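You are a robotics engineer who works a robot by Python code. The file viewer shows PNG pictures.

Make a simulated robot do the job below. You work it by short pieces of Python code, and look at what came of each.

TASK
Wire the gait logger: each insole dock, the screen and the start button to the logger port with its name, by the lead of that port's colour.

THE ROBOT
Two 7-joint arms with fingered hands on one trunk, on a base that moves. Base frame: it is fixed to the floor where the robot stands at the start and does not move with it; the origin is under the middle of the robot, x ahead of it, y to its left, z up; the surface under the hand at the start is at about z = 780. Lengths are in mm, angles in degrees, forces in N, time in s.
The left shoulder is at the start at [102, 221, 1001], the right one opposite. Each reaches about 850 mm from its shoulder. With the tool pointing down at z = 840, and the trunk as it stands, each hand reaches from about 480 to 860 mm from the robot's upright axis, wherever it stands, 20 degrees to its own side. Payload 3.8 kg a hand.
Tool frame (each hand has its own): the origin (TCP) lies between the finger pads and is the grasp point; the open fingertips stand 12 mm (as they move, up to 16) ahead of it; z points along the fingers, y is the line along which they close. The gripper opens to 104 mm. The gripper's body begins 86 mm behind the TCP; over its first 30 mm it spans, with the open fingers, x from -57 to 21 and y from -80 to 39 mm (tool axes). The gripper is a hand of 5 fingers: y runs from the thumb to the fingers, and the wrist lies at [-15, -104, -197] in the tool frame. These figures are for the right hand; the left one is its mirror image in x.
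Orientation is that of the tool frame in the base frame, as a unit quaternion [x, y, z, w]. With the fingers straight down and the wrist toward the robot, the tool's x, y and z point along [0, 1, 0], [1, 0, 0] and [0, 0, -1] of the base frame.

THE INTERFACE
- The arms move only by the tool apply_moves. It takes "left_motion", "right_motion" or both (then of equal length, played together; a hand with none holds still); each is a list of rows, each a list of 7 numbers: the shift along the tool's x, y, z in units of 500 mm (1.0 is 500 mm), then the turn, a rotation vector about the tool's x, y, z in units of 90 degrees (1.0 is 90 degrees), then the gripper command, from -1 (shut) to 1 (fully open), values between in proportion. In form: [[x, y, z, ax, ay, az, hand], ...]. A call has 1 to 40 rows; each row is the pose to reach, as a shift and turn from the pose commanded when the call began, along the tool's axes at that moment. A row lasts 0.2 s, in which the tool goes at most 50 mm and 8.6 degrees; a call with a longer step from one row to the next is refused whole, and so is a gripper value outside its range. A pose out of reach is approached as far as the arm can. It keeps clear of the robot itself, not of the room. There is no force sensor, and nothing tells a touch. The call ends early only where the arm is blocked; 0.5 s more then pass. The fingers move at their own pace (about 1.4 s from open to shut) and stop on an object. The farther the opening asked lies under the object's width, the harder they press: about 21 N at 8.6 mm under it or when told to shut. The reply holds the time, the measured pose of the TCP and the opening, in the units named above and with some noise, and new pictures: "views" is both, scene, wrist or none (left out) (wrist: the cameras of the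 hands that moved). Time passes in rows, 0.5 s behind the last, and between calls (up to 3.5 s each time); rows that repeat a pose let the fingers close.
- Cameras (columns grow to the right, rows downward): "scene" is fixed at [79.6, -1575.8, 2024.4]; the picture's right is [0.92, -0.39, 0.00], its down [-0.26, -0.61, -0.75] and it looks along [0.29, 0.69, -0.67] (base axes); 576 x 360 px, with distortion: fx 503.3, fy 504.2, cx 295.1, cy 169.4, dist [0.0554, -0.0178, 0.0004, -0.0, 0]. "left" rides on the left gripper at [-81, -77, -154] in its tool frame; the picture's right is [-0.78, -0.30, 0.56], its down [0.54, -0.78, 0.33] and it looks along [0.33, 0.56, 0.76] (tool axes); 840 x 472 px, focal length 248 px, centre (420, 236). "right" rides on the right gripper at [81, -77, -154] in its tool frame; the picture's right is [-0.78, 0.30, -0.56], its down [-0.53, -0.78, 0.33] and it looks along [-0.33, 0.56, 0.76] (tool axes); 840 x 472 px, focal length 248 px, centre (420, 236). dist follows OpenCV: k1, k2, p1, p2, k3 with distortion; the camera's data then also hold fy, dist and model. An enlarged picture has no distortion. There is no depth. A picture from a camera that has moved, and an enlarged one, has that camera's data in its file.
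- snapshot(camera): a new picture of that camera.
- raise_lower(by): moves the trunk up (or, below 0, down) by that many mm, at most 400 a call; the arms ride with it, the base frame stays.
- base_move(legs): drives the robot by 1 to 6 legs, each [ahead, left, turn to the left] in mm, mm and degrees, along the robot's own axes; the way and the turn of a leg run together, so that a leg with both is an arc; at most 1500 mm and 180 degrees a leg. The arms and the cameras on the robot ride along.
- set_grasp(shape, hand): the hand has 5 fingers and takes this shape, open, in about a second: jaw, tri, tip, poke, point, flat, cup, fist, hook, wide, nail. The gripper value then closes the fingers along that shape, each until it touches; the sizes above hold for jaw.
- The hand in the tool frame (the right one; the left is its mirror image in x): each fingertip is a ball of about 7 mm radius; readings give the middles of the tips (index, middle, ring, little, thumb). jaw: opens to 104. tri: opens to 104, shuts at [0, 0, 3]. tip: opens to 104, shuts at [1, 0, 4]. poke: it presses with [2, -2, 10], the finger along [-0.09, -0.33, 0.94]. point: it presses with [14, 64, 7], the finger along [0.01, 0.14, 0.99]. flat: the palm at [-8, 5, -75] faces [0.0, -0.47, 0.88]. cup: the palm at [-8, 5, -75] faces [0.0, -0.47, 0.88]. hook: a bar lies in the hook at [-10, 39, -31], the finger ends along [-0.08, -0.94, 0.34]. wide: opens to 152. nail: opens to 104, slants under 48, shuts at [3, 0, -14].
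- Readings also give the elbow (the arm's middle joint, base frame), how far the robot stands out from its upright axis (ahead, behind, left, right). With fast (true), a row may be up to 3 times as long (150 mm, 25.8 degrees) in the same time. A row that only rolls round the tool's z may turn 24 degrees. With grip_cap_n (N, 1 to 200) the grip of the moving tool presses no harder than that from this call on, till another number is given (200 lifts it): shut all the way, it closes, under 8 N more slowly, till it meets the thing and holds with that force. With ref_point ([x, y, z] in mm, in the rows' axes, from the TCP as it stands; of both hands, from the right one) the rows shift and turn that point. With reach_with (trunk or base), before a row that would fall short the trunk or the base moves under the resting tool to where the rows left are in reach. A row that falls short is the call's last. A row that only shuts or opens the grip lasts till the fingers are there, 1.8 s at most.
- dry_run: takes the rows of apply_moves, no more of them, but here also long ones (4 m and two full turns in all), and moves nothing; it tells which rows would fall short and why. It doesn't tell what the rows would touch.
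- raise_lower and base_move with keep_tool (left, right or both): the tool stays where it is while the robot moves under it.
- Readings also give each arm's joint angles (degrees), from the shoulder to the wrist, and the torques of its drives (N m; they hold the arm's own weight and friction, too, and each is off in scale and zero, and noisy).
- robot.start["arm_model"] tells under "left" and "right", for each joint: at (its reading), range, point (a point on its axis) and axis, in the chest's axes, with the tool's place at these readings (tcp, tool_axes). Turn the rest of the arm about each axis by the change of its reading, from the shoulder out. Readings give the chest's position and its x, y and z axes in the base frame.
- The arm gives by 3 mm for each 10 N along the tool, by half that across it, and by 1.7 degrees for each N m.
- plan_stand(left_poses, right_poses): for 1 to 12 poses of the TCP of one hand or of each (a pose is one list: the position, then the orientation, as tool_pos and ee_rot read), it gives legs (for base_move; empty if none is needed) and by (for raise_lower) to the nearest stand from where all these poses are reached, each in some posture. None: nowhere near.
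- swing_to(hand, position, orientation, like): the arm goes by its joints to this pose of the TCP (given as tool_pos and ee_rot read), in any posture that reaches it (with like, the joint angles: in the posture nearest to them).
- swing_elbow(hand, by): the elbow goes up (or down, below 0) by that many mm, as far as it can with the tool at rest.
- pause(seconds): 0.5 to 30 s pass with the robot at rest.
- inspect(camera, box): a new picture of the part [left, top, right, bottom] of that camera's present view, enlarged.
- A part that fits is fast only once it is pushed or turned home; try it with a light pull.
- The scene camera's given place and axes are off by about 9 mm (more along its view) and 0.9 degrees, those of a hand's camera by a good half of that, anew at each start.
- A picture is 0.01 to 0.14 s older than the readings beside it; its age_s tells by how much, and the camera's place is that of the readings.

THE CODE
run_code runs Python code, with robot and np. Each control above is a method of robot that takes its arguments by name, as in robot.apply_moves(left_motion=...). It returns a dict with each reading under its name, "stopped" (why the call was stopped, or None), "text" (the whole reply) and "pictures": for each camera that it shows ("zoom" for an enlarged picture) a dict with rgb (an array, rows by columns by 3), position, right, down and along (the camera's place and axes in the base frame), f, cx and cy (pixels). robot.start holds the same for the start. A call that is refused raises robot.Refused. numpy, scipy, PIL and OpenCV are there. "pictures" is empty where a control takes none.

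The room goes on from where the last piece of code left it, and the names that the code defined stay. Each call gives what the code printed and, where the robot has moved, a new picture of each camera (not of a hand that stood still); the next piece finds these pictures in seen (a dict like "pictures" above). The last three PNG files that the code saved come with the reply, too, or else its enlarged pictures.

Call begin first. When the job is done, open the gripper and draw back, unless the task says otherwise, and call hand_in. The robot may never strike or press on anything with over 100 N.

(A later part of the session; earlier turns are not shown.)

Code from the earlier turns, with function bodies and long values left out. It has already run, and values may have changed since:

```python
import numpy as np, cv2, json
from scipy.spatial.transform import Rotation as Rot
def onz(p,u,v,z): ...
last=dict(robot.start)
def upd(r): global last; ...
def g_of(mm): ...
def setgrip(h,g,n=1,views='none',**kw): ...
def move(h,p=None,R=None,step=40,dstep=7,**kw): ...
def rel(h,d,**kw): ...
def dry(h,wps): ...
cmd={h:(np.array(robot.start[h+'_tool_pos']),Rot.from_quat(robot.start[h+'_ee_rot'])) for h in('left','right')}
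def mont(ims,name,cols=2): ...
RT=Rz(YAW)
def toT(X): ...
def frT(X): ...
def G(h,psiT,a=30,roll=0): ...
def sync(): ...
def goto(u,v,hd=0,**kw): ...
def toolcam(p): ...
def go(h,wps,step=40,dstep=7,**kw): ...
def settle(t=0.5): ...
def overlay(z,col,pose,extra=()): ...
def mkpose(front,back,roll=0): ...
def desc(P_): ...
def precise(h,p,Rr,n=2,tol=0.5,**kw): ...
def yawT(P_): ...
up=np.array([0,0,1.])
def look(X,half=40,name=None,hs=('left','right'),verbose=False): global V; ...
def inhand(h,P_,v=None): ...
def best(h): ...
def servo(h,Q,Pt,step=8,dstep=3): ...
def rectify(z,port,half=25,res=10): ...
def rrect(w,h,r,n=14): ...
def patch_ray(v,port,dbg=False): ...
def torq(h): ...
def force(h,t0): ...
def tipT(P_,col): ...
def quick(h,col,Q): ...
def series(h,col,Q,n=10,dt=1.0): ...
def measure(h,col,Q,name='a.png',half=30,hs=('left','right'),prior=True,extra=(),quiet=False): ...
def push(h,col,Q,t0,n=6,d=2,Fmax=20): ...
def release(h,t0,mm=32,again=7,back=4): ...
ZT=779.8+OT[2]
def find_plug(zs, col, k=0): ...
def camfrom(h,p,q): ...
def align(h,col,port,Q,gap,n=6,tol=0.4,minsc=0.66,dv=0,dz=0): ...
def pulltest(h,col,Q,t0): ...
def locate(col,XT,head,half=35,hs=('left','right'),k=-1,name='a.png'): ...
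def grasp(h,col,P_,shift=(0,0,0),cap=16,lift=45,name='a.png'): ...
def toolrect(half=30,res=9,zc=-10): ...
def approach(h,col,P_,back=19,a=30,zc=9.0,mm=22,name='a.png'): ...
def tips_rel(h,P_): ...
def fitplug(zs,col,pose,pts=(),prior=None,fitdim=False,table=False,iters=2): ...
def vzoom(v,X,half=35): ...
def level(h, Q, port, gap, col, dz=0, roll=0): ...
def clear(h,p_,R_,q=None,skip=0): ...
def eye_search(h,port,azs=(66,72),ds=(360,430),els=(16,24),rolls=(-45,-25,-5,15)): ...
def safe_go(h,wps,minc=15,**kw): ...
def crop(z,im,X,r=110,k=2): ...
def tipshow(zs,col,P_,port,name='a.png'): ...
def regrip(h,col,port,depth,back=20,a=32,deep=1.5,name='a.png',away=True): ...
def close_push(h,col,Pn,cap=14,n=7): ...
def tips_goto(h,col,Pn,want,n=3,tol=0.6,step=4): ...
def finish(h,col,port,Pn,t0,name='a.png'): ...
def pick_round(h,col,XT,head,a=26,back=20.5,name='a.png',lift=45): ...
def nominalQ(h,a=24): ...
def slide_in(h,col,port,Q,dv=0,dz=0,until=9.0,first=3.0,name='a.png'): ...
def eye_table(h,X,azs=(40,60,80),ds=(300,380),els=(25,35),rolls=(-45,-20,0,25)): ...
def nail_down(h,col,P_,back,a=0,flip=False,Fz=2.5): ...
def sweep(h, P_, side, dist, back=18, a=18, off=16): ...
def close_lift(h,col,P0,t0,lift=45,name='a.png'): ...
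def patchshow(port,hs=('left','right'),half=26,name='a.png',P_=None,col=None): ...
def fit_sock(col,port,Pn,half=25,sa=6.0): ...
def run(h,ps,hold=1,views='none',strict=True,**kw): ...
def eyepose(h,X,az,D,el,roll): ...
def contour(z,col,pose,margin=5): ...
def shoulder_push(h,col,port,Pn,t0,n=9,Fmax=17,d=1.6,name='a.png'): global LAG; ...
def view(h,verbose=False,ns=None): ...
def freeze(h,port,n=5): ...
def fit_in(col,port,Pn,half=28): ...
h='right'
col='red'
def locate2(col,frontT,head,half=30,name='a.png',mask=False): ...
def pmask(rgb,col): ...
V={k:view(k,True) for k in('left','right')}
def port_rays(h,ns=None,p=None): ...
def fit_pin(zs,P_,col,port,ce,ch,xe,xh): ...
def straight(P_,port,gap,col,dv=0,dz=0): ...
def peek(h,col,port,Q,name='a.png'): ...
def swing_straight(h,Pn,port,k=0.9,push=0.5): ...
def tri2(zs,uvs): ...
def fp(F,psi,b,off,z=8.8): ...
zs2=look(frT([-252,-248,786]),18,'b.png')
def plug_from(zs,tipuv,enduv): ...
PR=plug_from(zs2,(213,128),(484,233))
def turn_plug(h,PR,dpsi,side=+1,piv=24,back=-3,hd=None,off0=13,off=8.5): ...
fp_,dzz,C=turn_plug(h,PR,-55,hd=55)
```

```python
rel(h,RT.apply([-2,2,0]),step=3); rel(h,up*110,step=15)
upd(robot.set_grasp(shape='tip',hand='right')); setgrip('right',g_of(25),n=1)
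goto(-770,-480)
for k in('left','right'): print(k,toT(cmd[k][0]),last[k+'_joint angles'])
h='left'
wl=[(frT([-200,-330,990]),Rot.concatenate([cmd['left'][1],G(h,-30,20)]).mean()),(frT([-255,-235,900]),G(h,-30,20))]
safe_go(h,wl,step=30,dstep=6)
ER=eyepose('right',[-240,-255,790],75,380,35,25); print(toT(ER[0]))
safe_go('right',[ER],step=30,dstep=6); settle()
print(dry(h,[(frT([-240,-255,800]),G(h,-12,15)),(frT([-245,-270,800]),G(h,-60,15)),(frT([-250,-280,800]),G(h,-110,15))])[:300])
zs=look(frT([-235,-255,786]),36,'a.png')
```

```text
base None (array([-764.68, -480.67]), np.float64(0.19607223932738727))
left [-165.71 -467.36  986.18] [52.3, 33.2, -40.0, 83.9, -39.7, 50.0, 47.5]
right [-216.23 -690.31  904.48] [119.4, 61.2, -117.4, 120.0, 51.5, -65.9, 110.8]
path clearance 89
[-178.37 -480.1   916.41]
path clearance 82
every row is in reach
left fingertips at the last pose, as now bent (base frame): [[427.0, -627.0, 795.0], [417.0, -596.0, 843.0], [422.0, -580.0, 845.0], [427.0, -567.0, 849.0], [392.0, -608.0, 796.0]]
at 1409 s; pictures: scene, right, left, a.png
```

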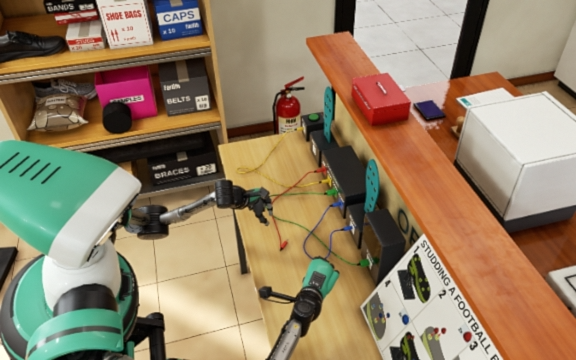

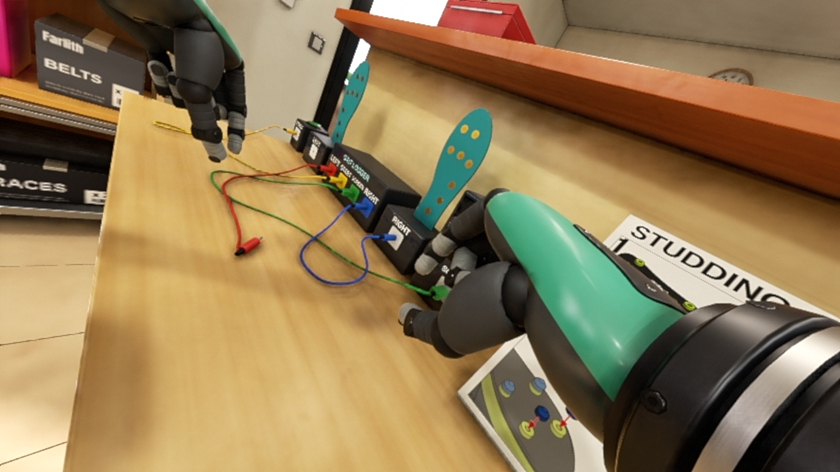

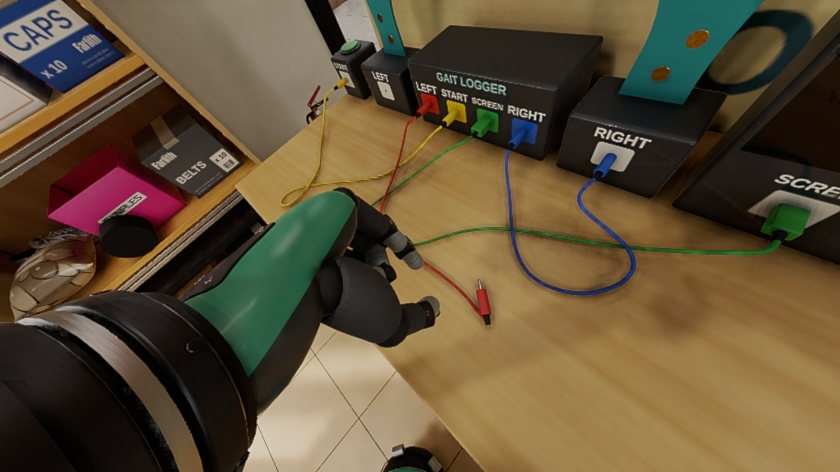

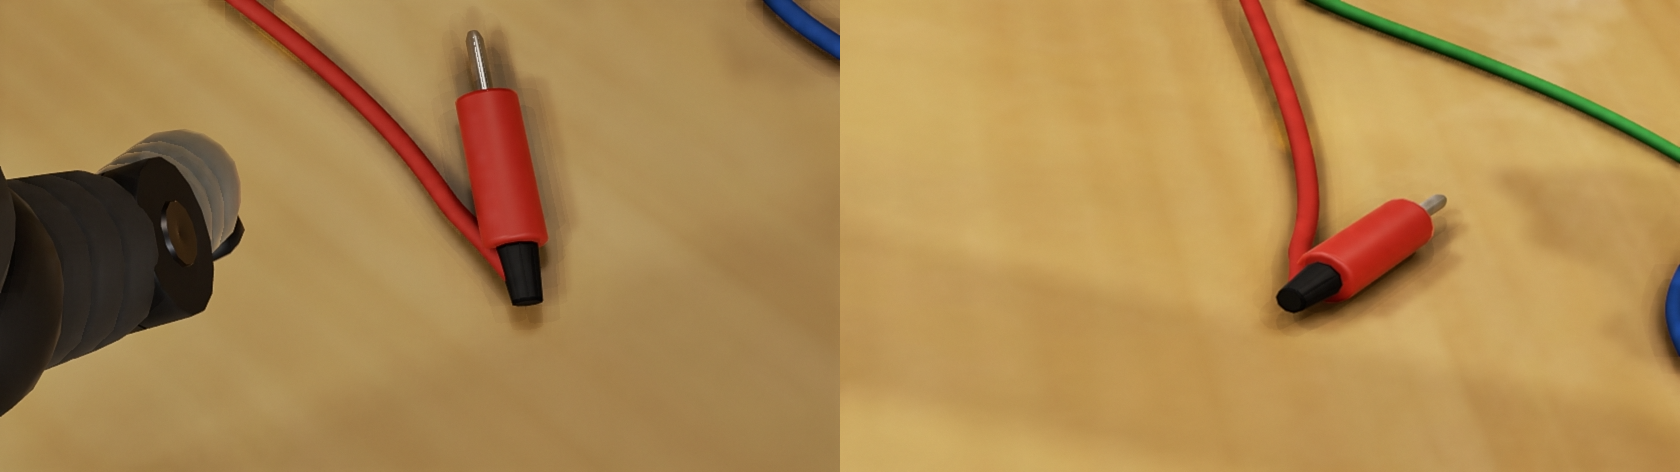

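```python
PR=plug_from(zs[::-1],(474,33),(528,301))
setgrip(h,g_of(29),n=3,grip_cap_n=8); settle(); tp=np.array(last[h+'_fingertips'])[[0,4]]; print(tp,last[h+'_opening'])
psi=yawT(PR); E_=PR[0]+PR[1].apply([-38,0,0])
mid=PR[0]+PR[1].apply([-13.5,-0.8,0]); mid[2]=ZT+10.0
Rg=G(h,psi+32.4-90,15); tgt=mid-Rg.apply(tp.mean(0))
precise(h,tgt+up*25,Rg,n=1,step=20); cmd[h]=best(h); move(h,tgt+up*16,Rg,step=3); settle(); t0=torq(h); dzz=0
for dz in (8,3,0):
    move(h,tgt+up*dz,Rg,step=3); settle(); F=force(h,t0); print(dz,F)
    if F[2]<-1.5: dzz=dz+1; break
ims=[z['rgb'] for z in look(mid,40)]; print(tips_rel(h,PR))
def about(p,R_,c,deg): Rr=Rot.from_rotvec(up*deg,degrees=True); return c+Rr.apply(p-c),Rr*R_
go(h,[about(tgt+up*dzz,Rg,E_,-x) for x in (10,20,30,40,50,60)],step=4,dstep=4); settle(); print(force(h,t0))
ims+=[z['rgb'] for z in look(mid,40)]
mont(ims,'a.png')
```

```text
front [-206.71 -249.64  785.7 ] yaw 46.3 pitch 0.0 roll 0.0 51.05726035972202
[[  0.1  21.    3.7]
 [ -0.3 -21.8   2.7]] 28.4
precise left 1 [ 0.49 -0.35 -1.22] [-0.25 -0.06  0.  ]
8 [-0.4 -0.1  0.5]
3 [ 0.   0.2 -0.2]
0 [ 1.  -0.4 -3.7]
[[  1.68  10.16   6.11]
 [-34.42 -12.83   7.37]]
[-0.6 -0.6  0.2]
at 1424 s; pictures: scene, left, a.png
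```

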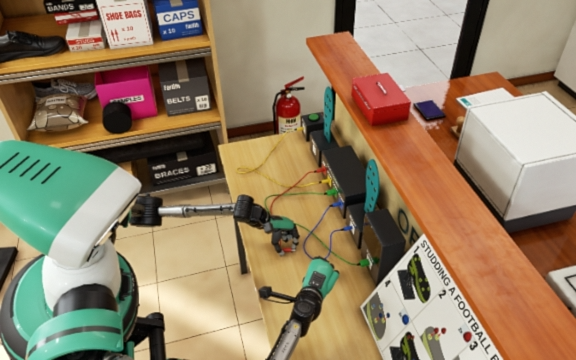

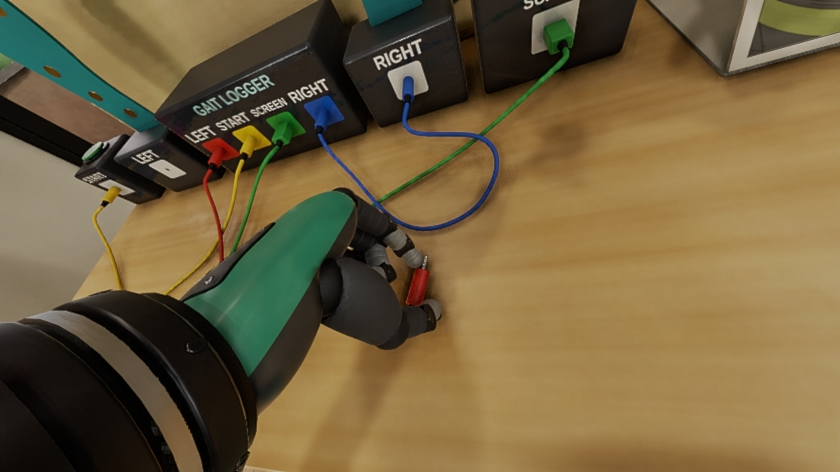

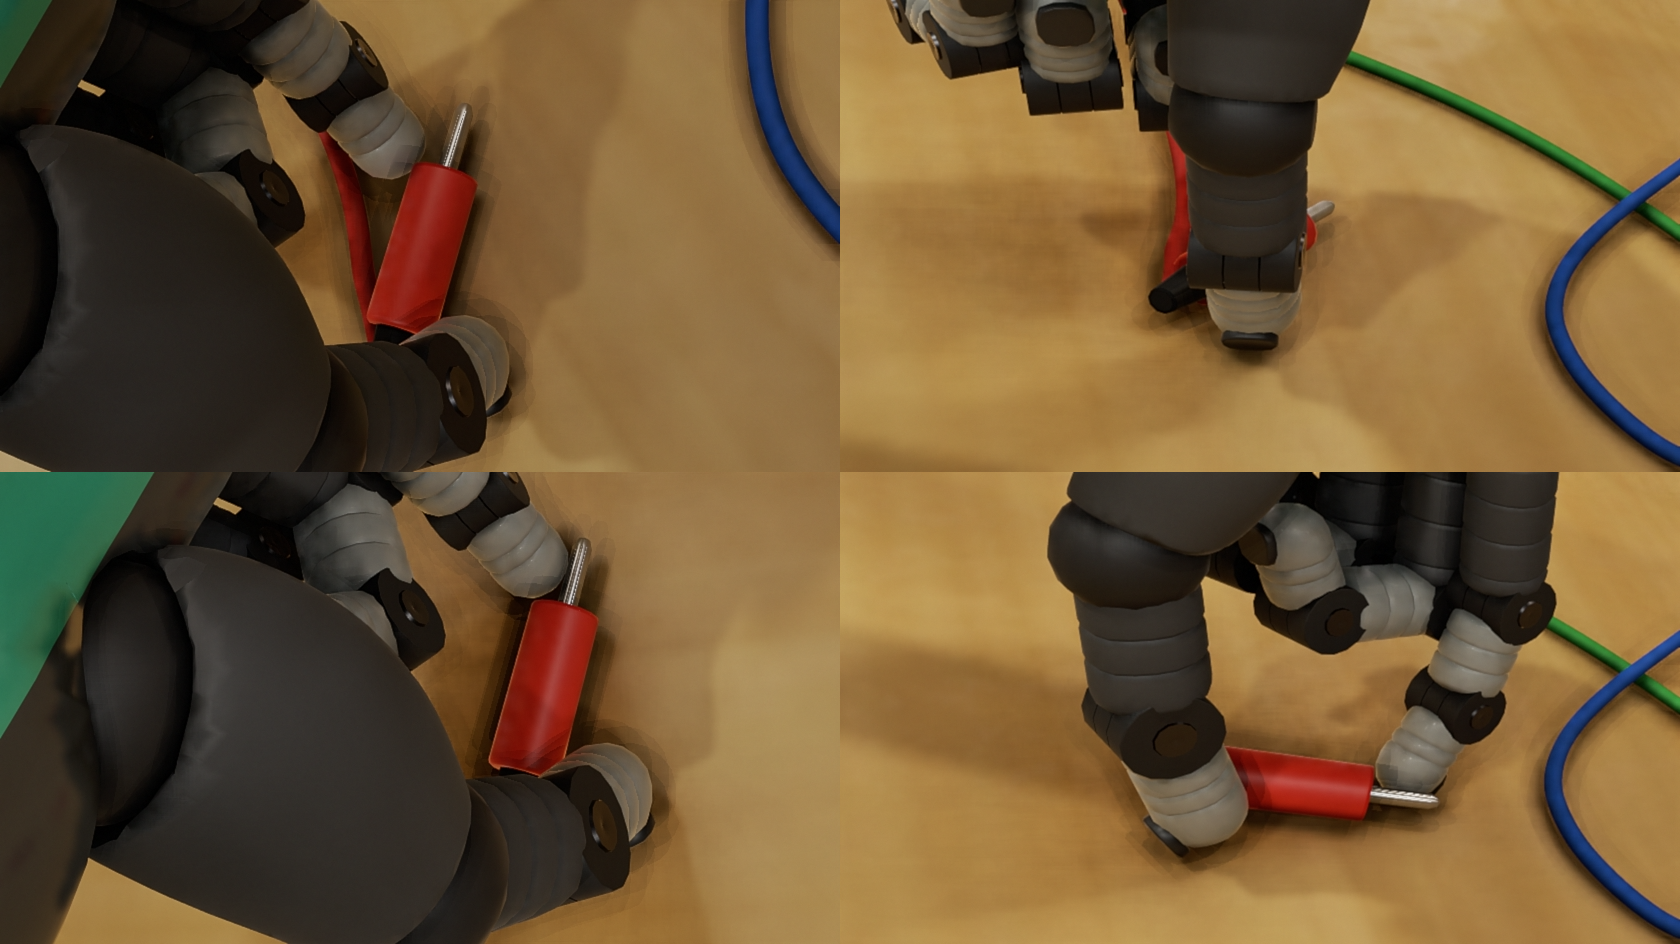

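```python
go(h,[about(tgt+up*dzz,Rg,E_,-x) for x in (70,80,90,100,106)],step=4,dstep=4); settle(); print(force(h,t0))
go(h,[about(tgt+up*dzz,Rg,E_,-100)],step=4,dstep=4)
rel(h,up*70,step=10)
upd(robot.set_grasp(shape='nail',hand=h)); setgrip(h,g_of(21),n=2)
cE=toT(E_); d=np.array([np.cos(np.radians(psi-104)),np.sin(np.radians(psi-104))]); print(cE,psi-104)
go(h,[(frT(np.r_[cE[:2]-d*22,890]),G(h,-60,26))],step=20); settle()
zs=look(frT(np.r_[cE[:2]+d*20,786]),45,'b.png')
P0=locate2(col,cE[:2]+d*38,psi-104)
```

```text
[-3.   1.6  6.5]
[-232.97 -277.11  785.7 ] -57.71550589397487
front [-213.9  -304.53  785.54] yaw -58.4 pitch 0.1 roll -0.0 0.8107033057673644 [1, 1]
at 1436 s; pictures: scene, left, b.png, a.png
```

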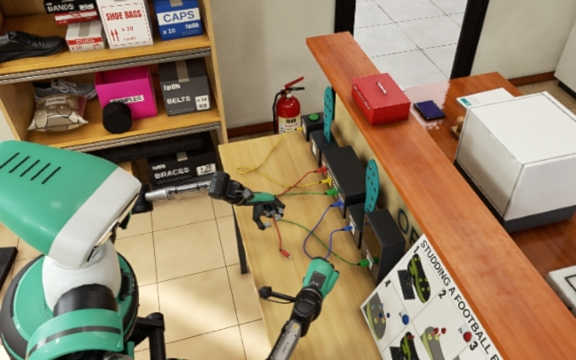

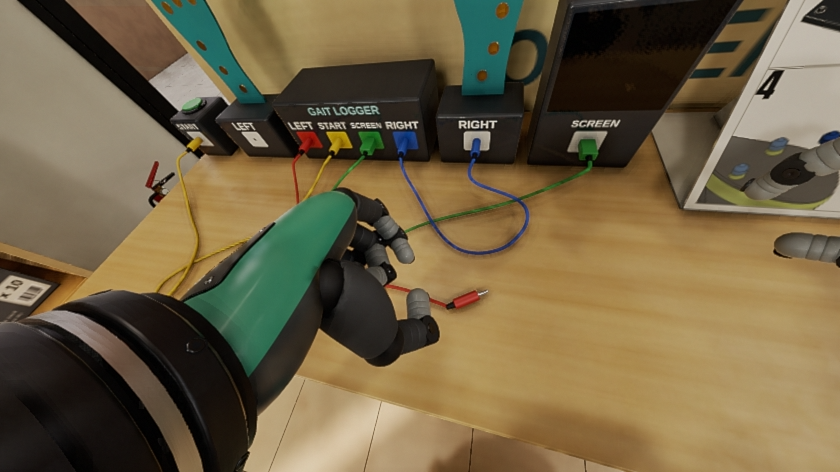

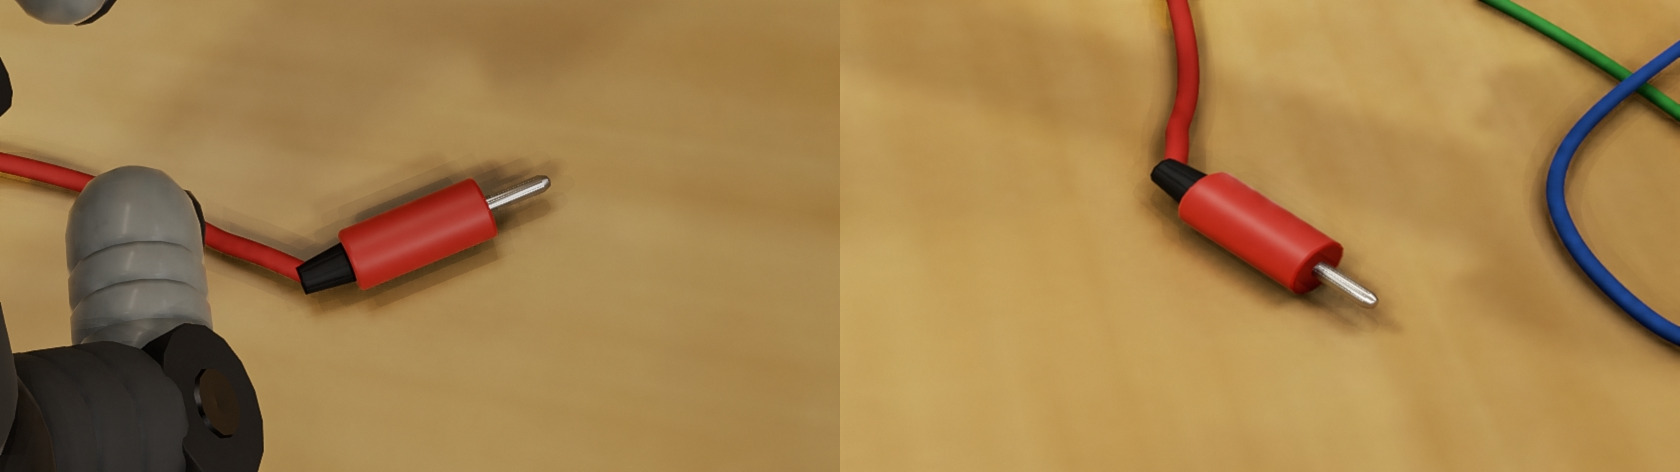

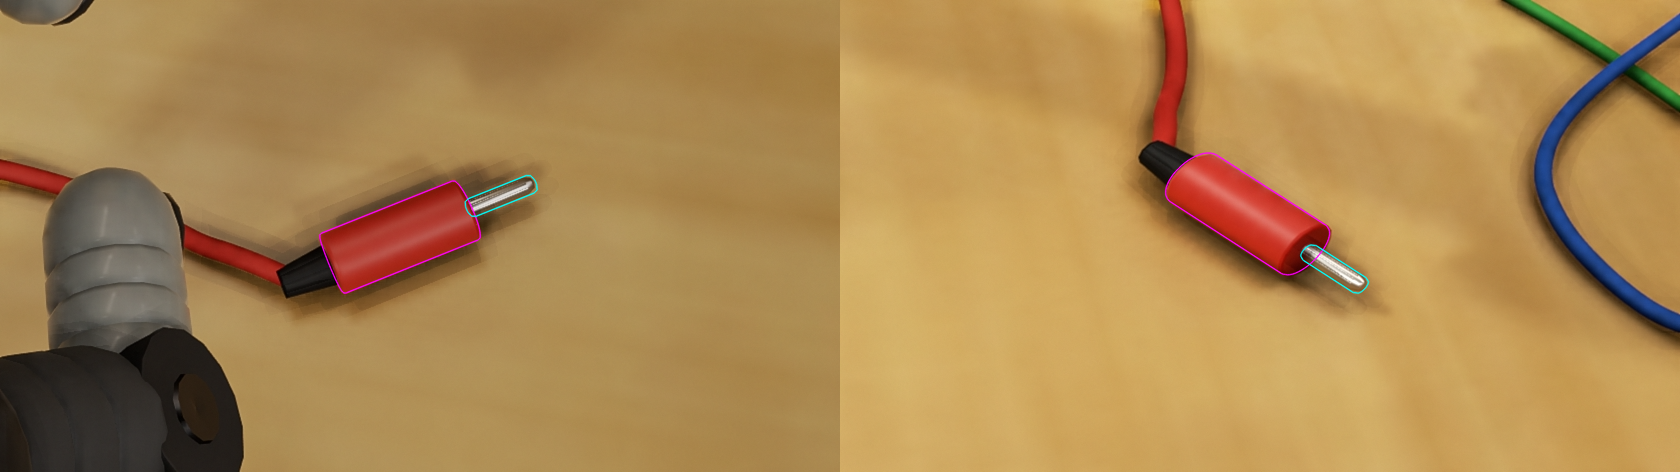

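```python
goto(-720,-200,keep_tool='both')
for k in('left','right'): print(k,toT(cmd[k][0]),last[k+'_joint angles'])
print(dry(h,[(frT([-225,-287,800]),G(h,-58,26)),(frT([-225,-270,860]),G(h,-58,26)),(frT([-200,-100,900]),G(h,-40,26)),(frT([-150,80,880]),G(h,-5,26)),(frT([-30,117,815]),G(h,0,26))])[:400])
P0=locate2(col,[-214,-304.5],-58.4)
```

```text
base None (array([-718.76, -202.85]), np.float64(0.09607223932738762))
left [-243.23 -264.85  889.48] [43.7, 6.6, -53.8, 116.3, -4.2, -104.7, 91.6]
right [-178.56 -484.15  915.78] [104.2, 80.7, -112.5, 94.7, -5.4, 38.8, 91.9]
every row is in reach
left fingertips at the last pose, as now bent (base frame): [[678.0, -235.0, 827.0], [651.0, -253.0, 852.0], [633.0, -254.0, 852.0], [620.0, -253.0, 853.0], [672.0, -271.0, 828.0]]
front [-213.65 -304.74  785.6 ] yaw -58.3 pitch 0.1 roll -0.0 0.8392353388246964 [1, 1]
at 1442 s; pictures: scene, right, left, a.png
```

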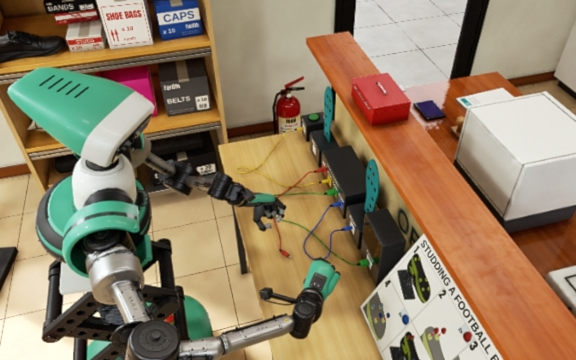

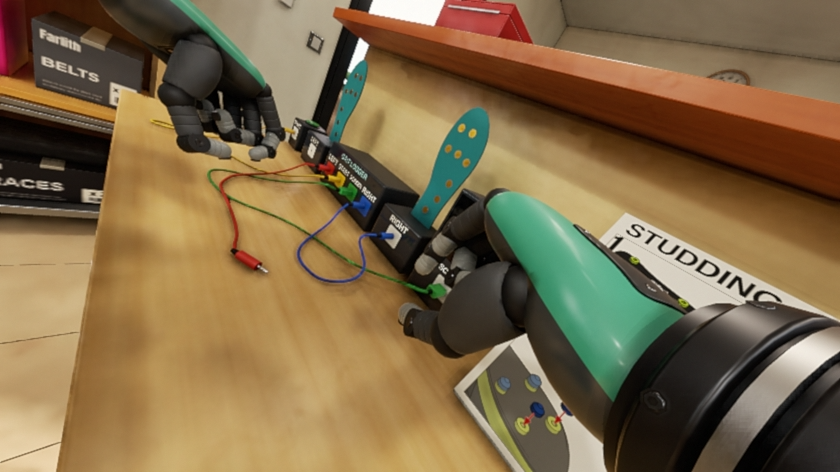

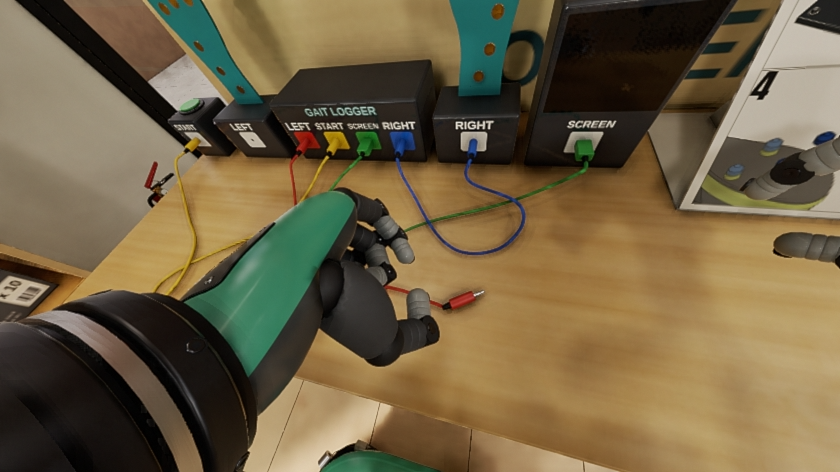

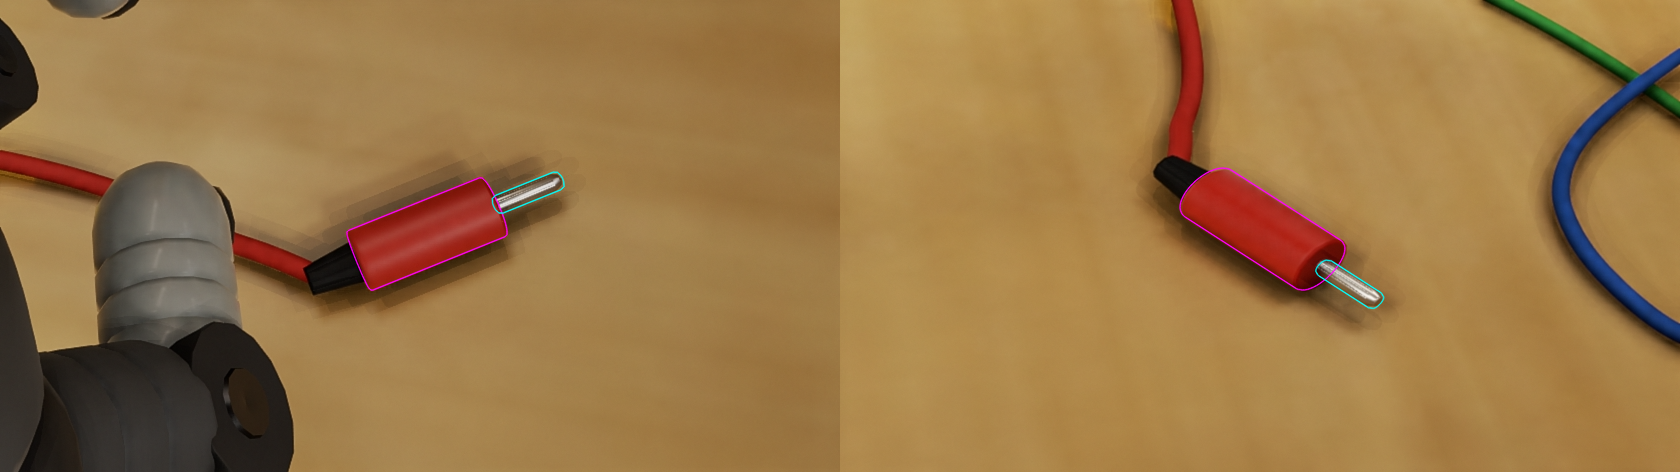

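```python
print(toT(last['left_elbow']))
r=upd(robot.swing_elbow(hand='left',by=110)); sync(); print(r['stopped'],last[h+'_joint angles'],toT(last['left_elbow']))
t0=nail_down(h,col,P0,20.0,a=26)
zs=look(P0[0]+P0[1].apply([-14,0,0]),36); Pn=fitplug(zs,col,P0); tr=tips_rel(h,Pn); print('before closing',tr.ravel(),desc(Pn))
mont([overlay(z,col,Pn) for z in zs],'a.png')
```

```text
[-485.87   28.25  886.38]
None [73.0, 19.8, -77.3, 116.3, 23.4, -99.9, 120.2] [-408.56   90.63  996.08]
precise left 1 [-0.57 -0.48  0.68] [-0.09  0.07  0.32]
precise left 2 [-0.67  0.87  0.87] [ 0.39 -0.09 -0.26]
9 F [ 0.1 -0.3  0.2]
5 F [-0.2 -0.2  0.4]
3 F [ 0.3 -0.3  0.2]
1.5 F [-0.1 -0.1  0.2]
0.3 F [ 0.1 -0.1  0.2]
-0.9 F [ 0.  -0.1  0. ]
-2.1 F [ 0.6  0.1 -3.6]
before closing [-20.9   17.04   3.6  -21.09 -20.47   3.77] front [-214.15 -306.15  787.62] yaw -59.5 pitch 2.0 roll 0.0
at 1459 s; pictures: scene, left, a.png
```

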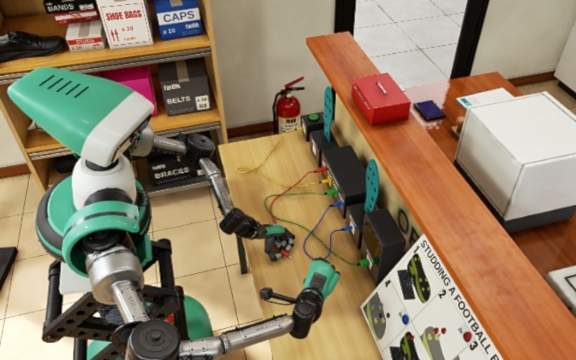

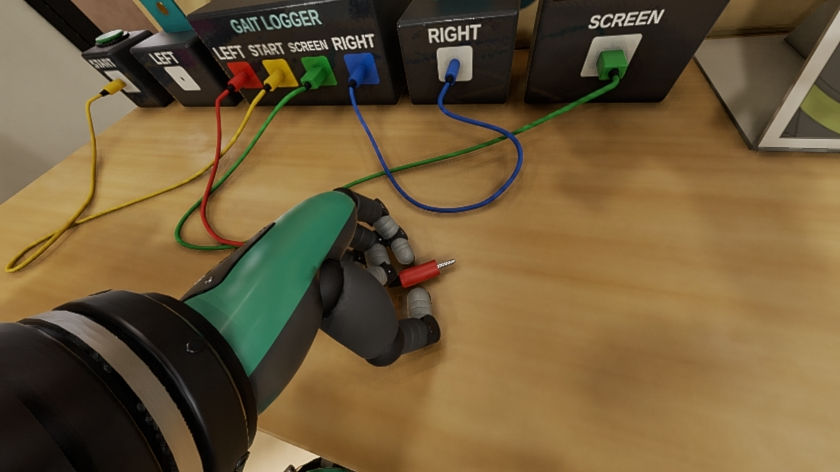

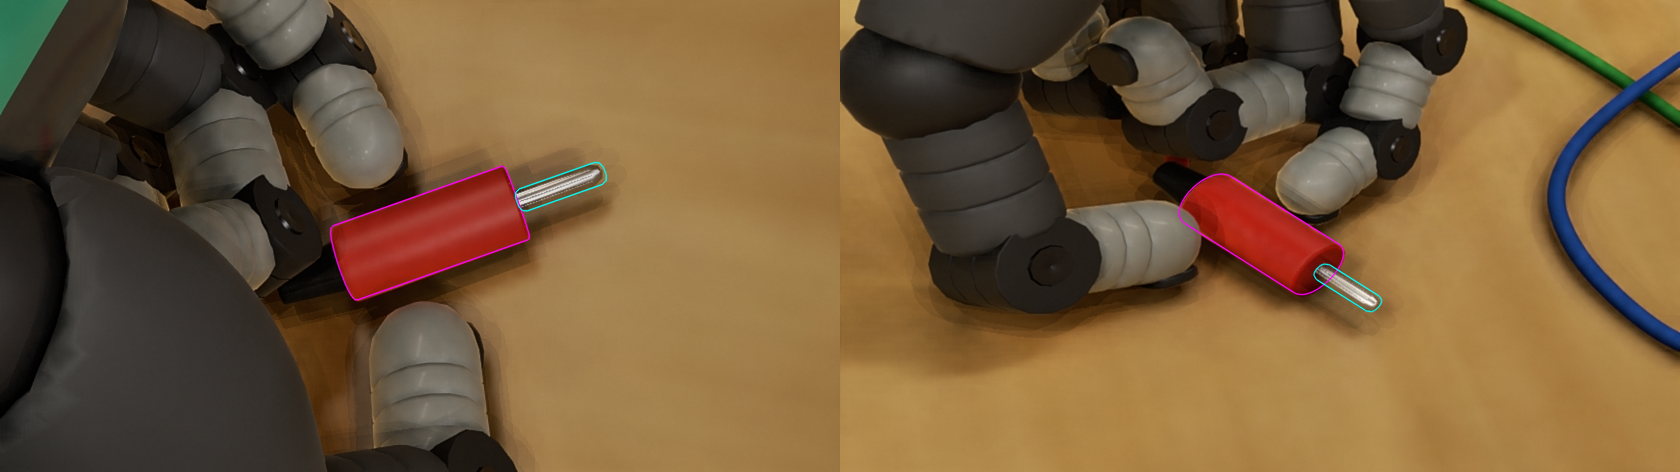

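```python
port='ldock'
wps=[(frT([-245,-240,890]),G(h,-58,26)),(frT([-250,-80,930]),G(h,-45,26)),(frT([-235,90,930]),G(h,-20,26)),(frT([-170,125,890]),G(h,-3,26)),(frT([-105,118,860]),G(h,0,26))]
t=dry(h,wps); print(t[:300])
EO=eye_search('right',port,azs=(68,72),ds=(440,),els=(16,20),rolls=(-45,))
Q=close_lift(h,col,Pn,t0,name='b.png')
if t.startswith('every'):
    go(h,wps,step=16,dstep=5); print(last[h+'_opening'],last[h+'_joint angles'])
```

```text
every row is in reach
left fingertips at the last pose, as now bent (base frame): [[605.0, -223.0, 871.0], [577.0, -242.0, 896.0], [559.0, -243.0, 896.0], [546.0, -242.0, 897.0], [600.0, -260.0, 872.0]]
(68, 440, 16, -45, 66, 51) [ -58. -140. 1009.]
(68, 440, 20, -45, 63, 49) [ -53. -127. 1026.]
(72, 440, 16, -45, 42, 44) [ -40. -142. 1009.]
(72, 440, 20, -45, 41, 43) [ -36. -130. 1026.]
opening 7.5 [-0.3 -0.1 -3.1]
lifted 6.2
tip [-211.54 -320.51  829.73]  yaw -65.1 pitch 2.3 roll 0.1 sc 0.83 [1, 1] hand [ 0.7 -0.2  1.1] 6.2
tip [-211.53 -320.39  829.43]  yaw -65.3 pitch 2.4 roll 0.1 sc 0.83 [1, 1] hand [0.2 0.1 0.3] 6.2
[-19.82   8.38   6.33 -20.1  -13.09   5.13] [-0.91 -0.12  0.41]
5.9 [68.1, 46.0, -62.9, 94.0, 24.4, -100.8, 134.4]
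at 1473 s; pictures: scene, left, b.png
```

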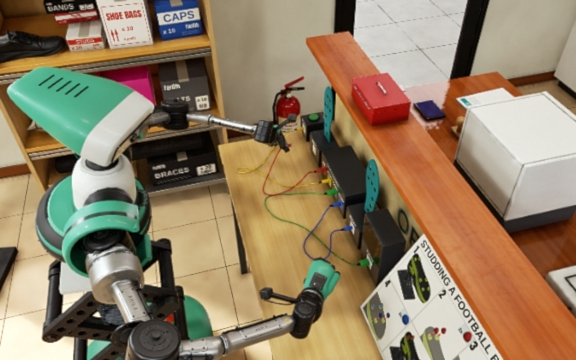

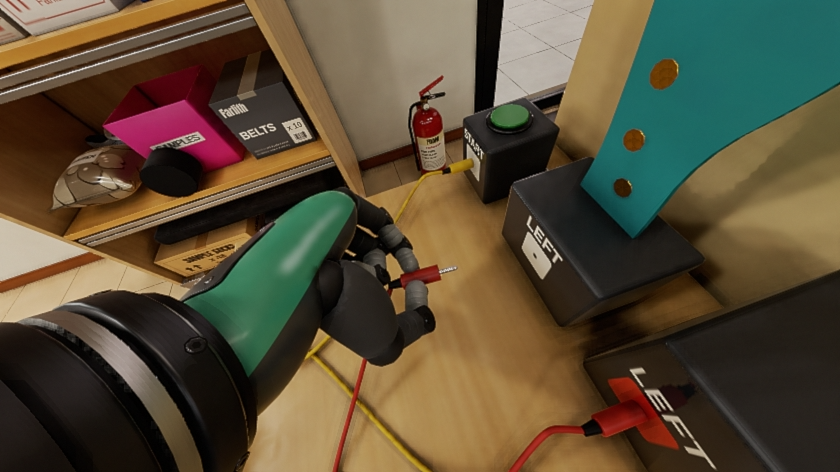

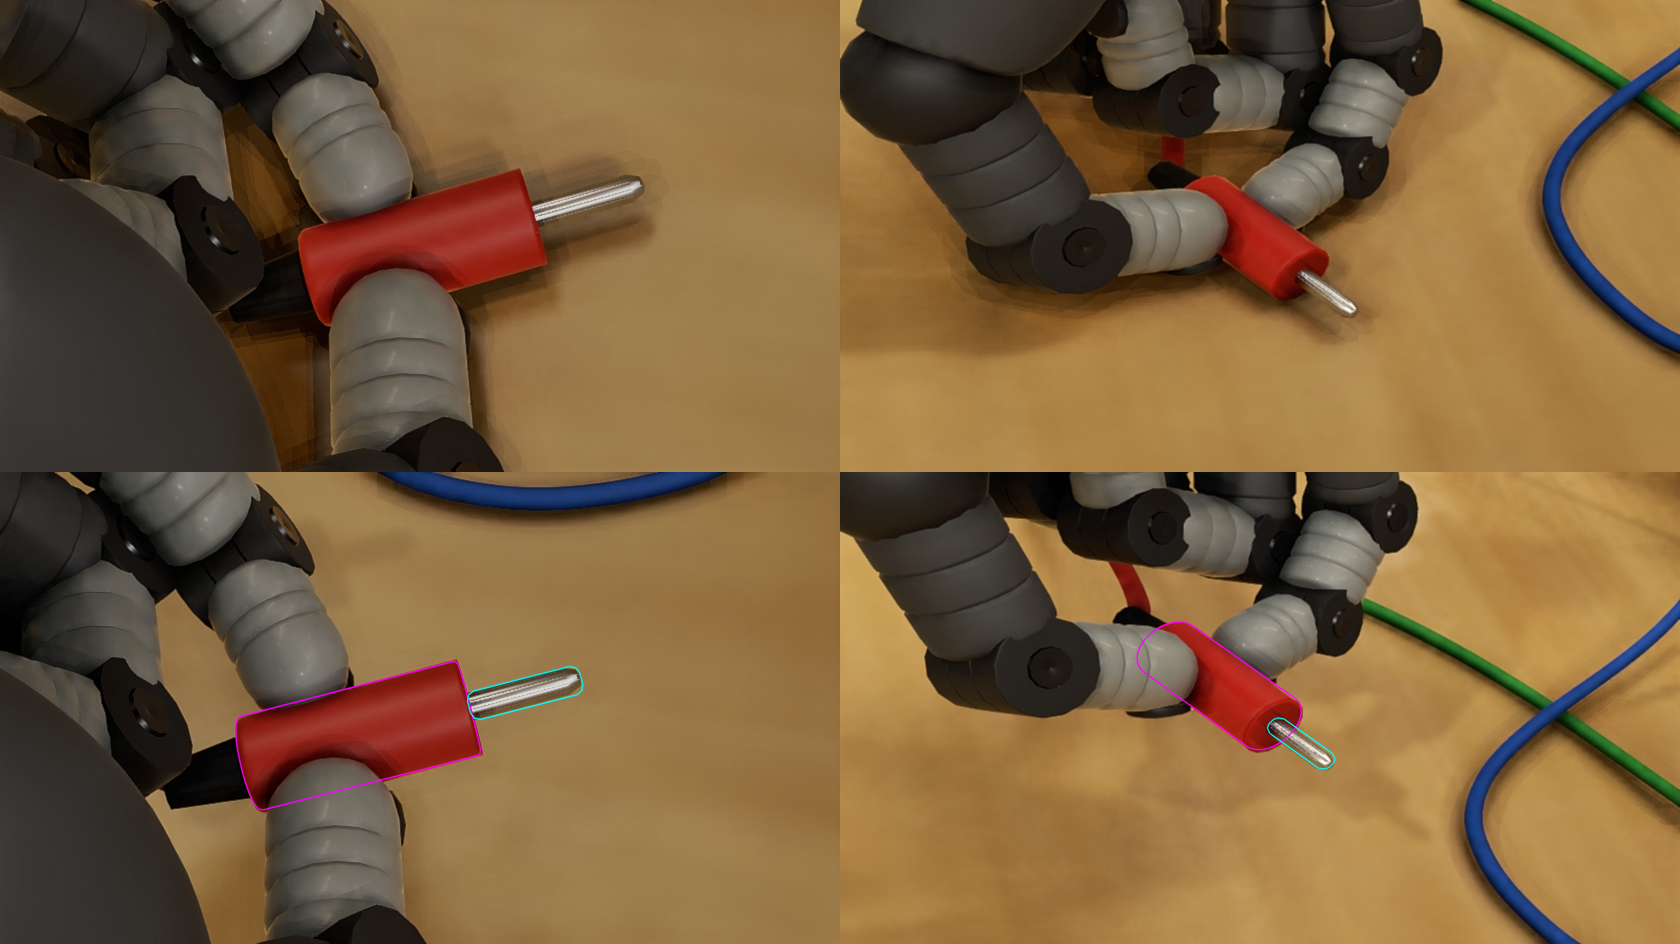

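```python
o=[o for o in EO if o[:4]==(72,440,16,-45)][0]
safe_go('right',[(frT([-150,-300,1000]),Rot.concatenate([cmd['right'][1],o[7]]).mean()),(o[6],o[7])],step=40,dstep=7)
FOCUS=[port]
go(h,[level(h,Q,port,30,col,8,0)],step=12,dstep=3); settle()
for i in range(3): P_,Q,zs=measure(h,col,Q,half=36)
print(tips_rel(h,P_).ravel(),[V[k]['c'] for k in V])
```

```text
path clearance 42
tip [-29.78   1.39   5.7 ]  yaw 5.3 pitch -4.7 roll -0.3 sc 0.69 [1, 1] hand [-0.6  0.7  0.4] 5.9
tip [-29.86   1.63   5.65]  yaw 6.0 pitch -5.0 roll -0.2 sc 0.74 [1, 1] hand [ 0.   0.1 -0. ] 5.9
tip [-29.87   1.66   5.64]  yaw 6.0 pitch -5.0 roll -0.2 sc 0.74 [1, 1] hand [0. 0. 0.] 5.9
[-19.97   9.65   4.55 -21.02 -12.07   4.37] [array([-1.54, -0.44, -0.49, -0.05,  0.11,  0.03]), array([-0.28, -0.06, -0.68, -0.14,  0.08,  0.05])]
at 1478 s; pictures: scene, right, left, a.png
```

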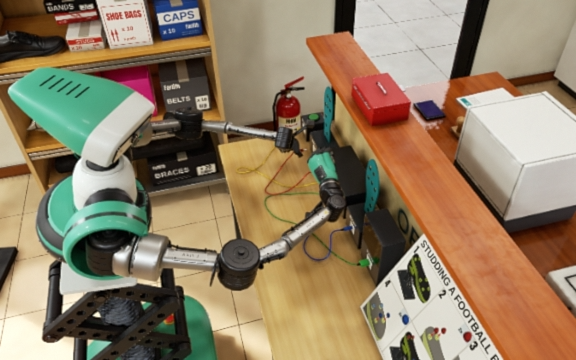

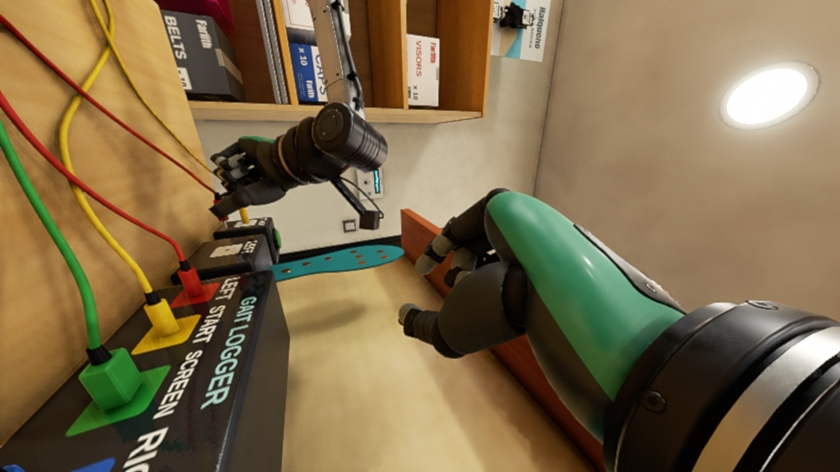

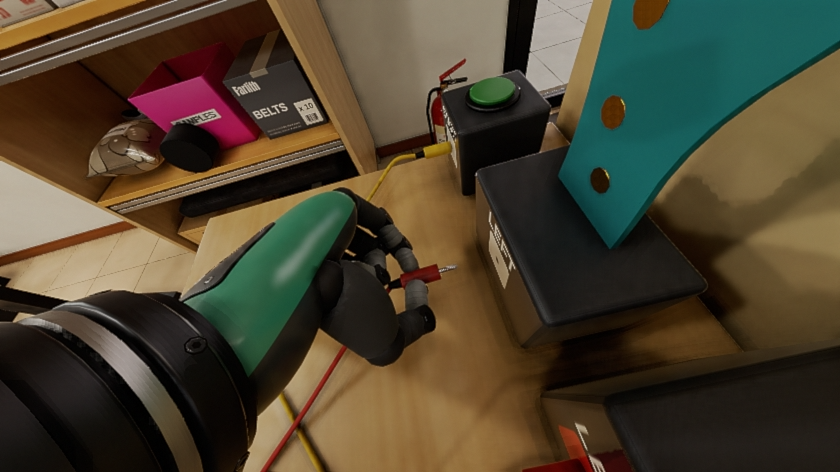

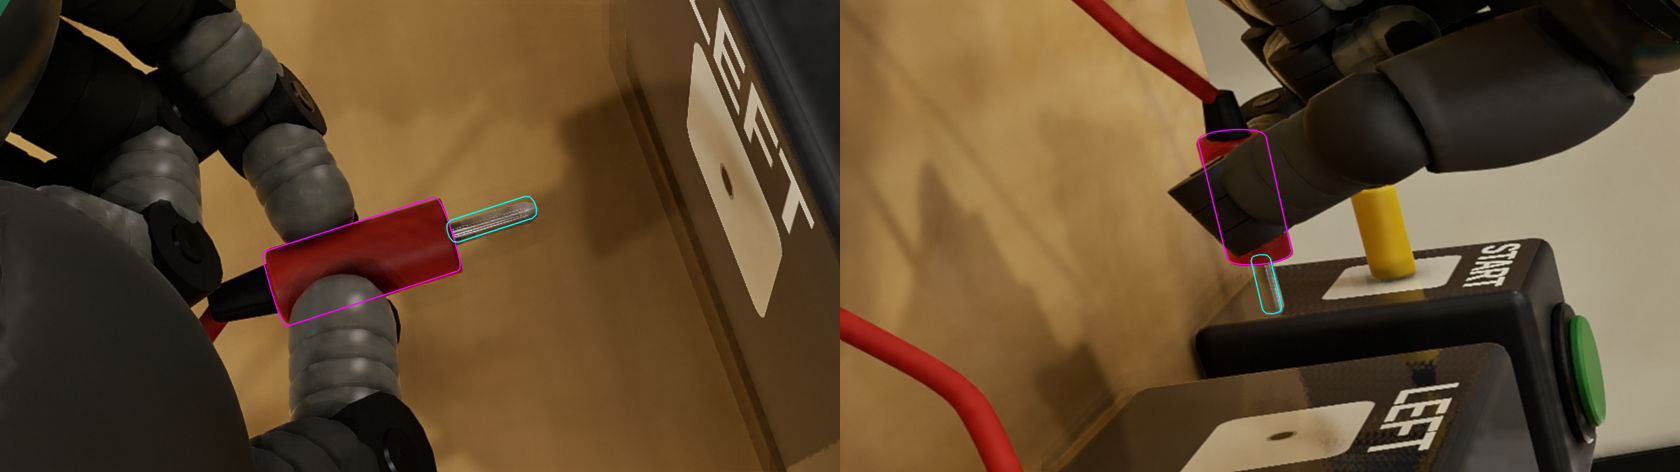

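```python
cmd[h]=toolcam(V[h]); go(h,[level(h,Q,port,10,col,0,0),level(h,Q,port,5.5,col,0,0)],step=6,dstep=3); settle()
for i in range(2): P_,Q,zs=measure(h,col,Q,half=25,name=None)
tipshow(zs,col,P_,port)
```

```text
tip [-4.9  -1.35  2.24]  yaw -2.9 pitch 6.0 roll -0.1 sc 0.7 [1, 1] hand [-0.3 -0.   0.6] 5.9
tip [-4.93 -1.45  2.33]  yaw -3.0 pitch 6.3 roll -0.1 sc 0.74 [1, 1] hand [-0.   0.  -0.1] 5.9
at 1480 s; pictures: scene, left, a.png
```

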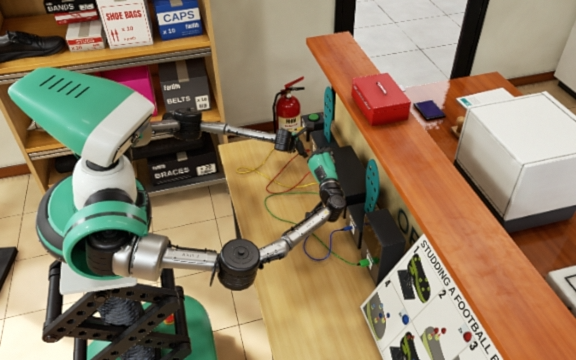

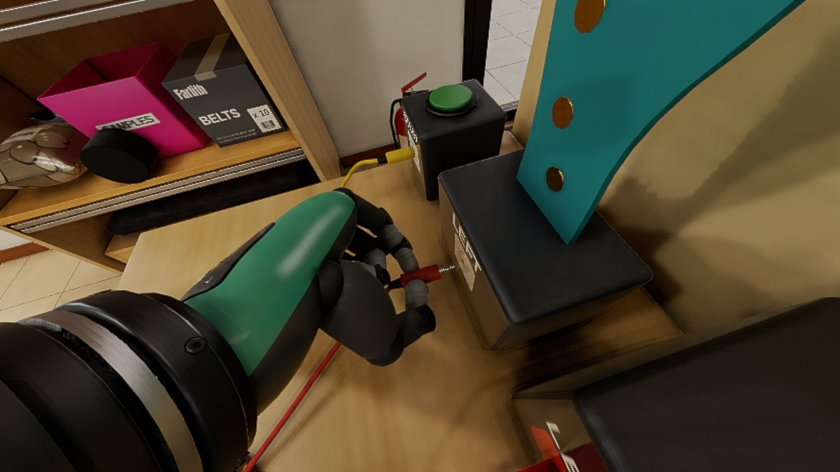

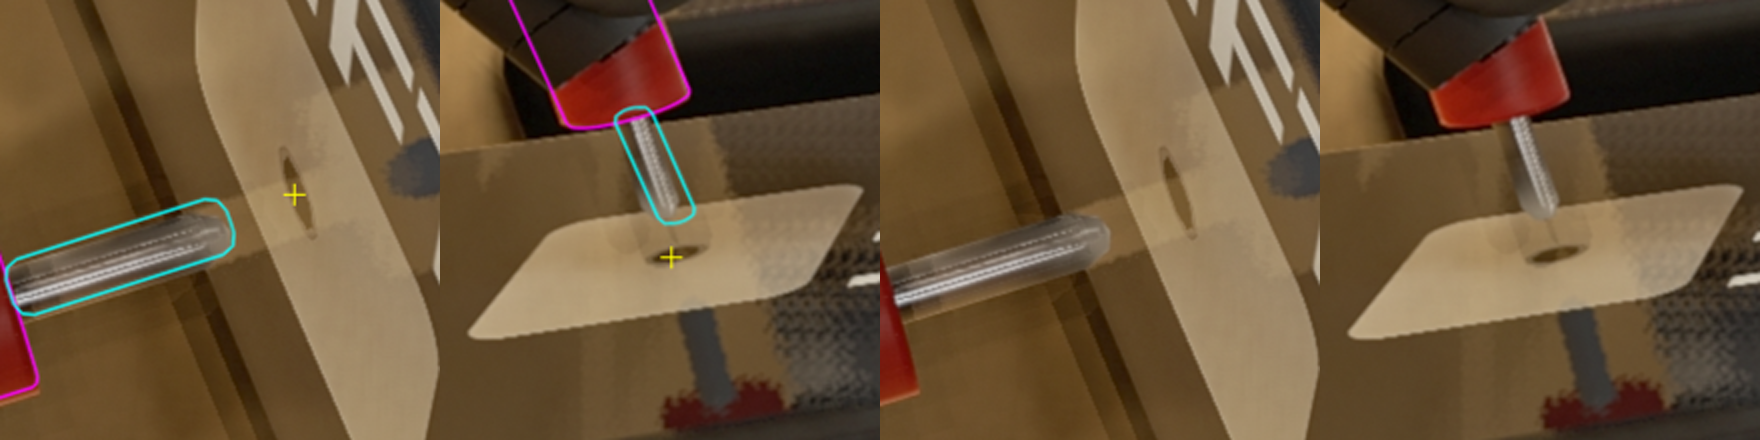

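```python
Pf=fit_pin(zs,P_,col,port,(204,243),(219,201),(294,195),(231,257))
tipshow(zs,col,Pf,port,name='b.png')
Q=inhand(h,Pf)
servo(h,Q,straight(Pf,port,2.8,col),step=3,dstep=1.5)
P_,zs=peek(h,col,port,Q)
```

```text
[-5.28 -1.57  1.05] front [-19.19 116.71 825.  ] yaw -2.5 pitch 2.3 roll -0.1 0.5658078442463417
dead-reckoned [-3.52  0.65 -0.71] front [-17.45 118.33 823.87] yaw -0.0 pitch -0.2 roll 0.0 5.9
at 1482 s; pictures: scene, b.png, a.png
```

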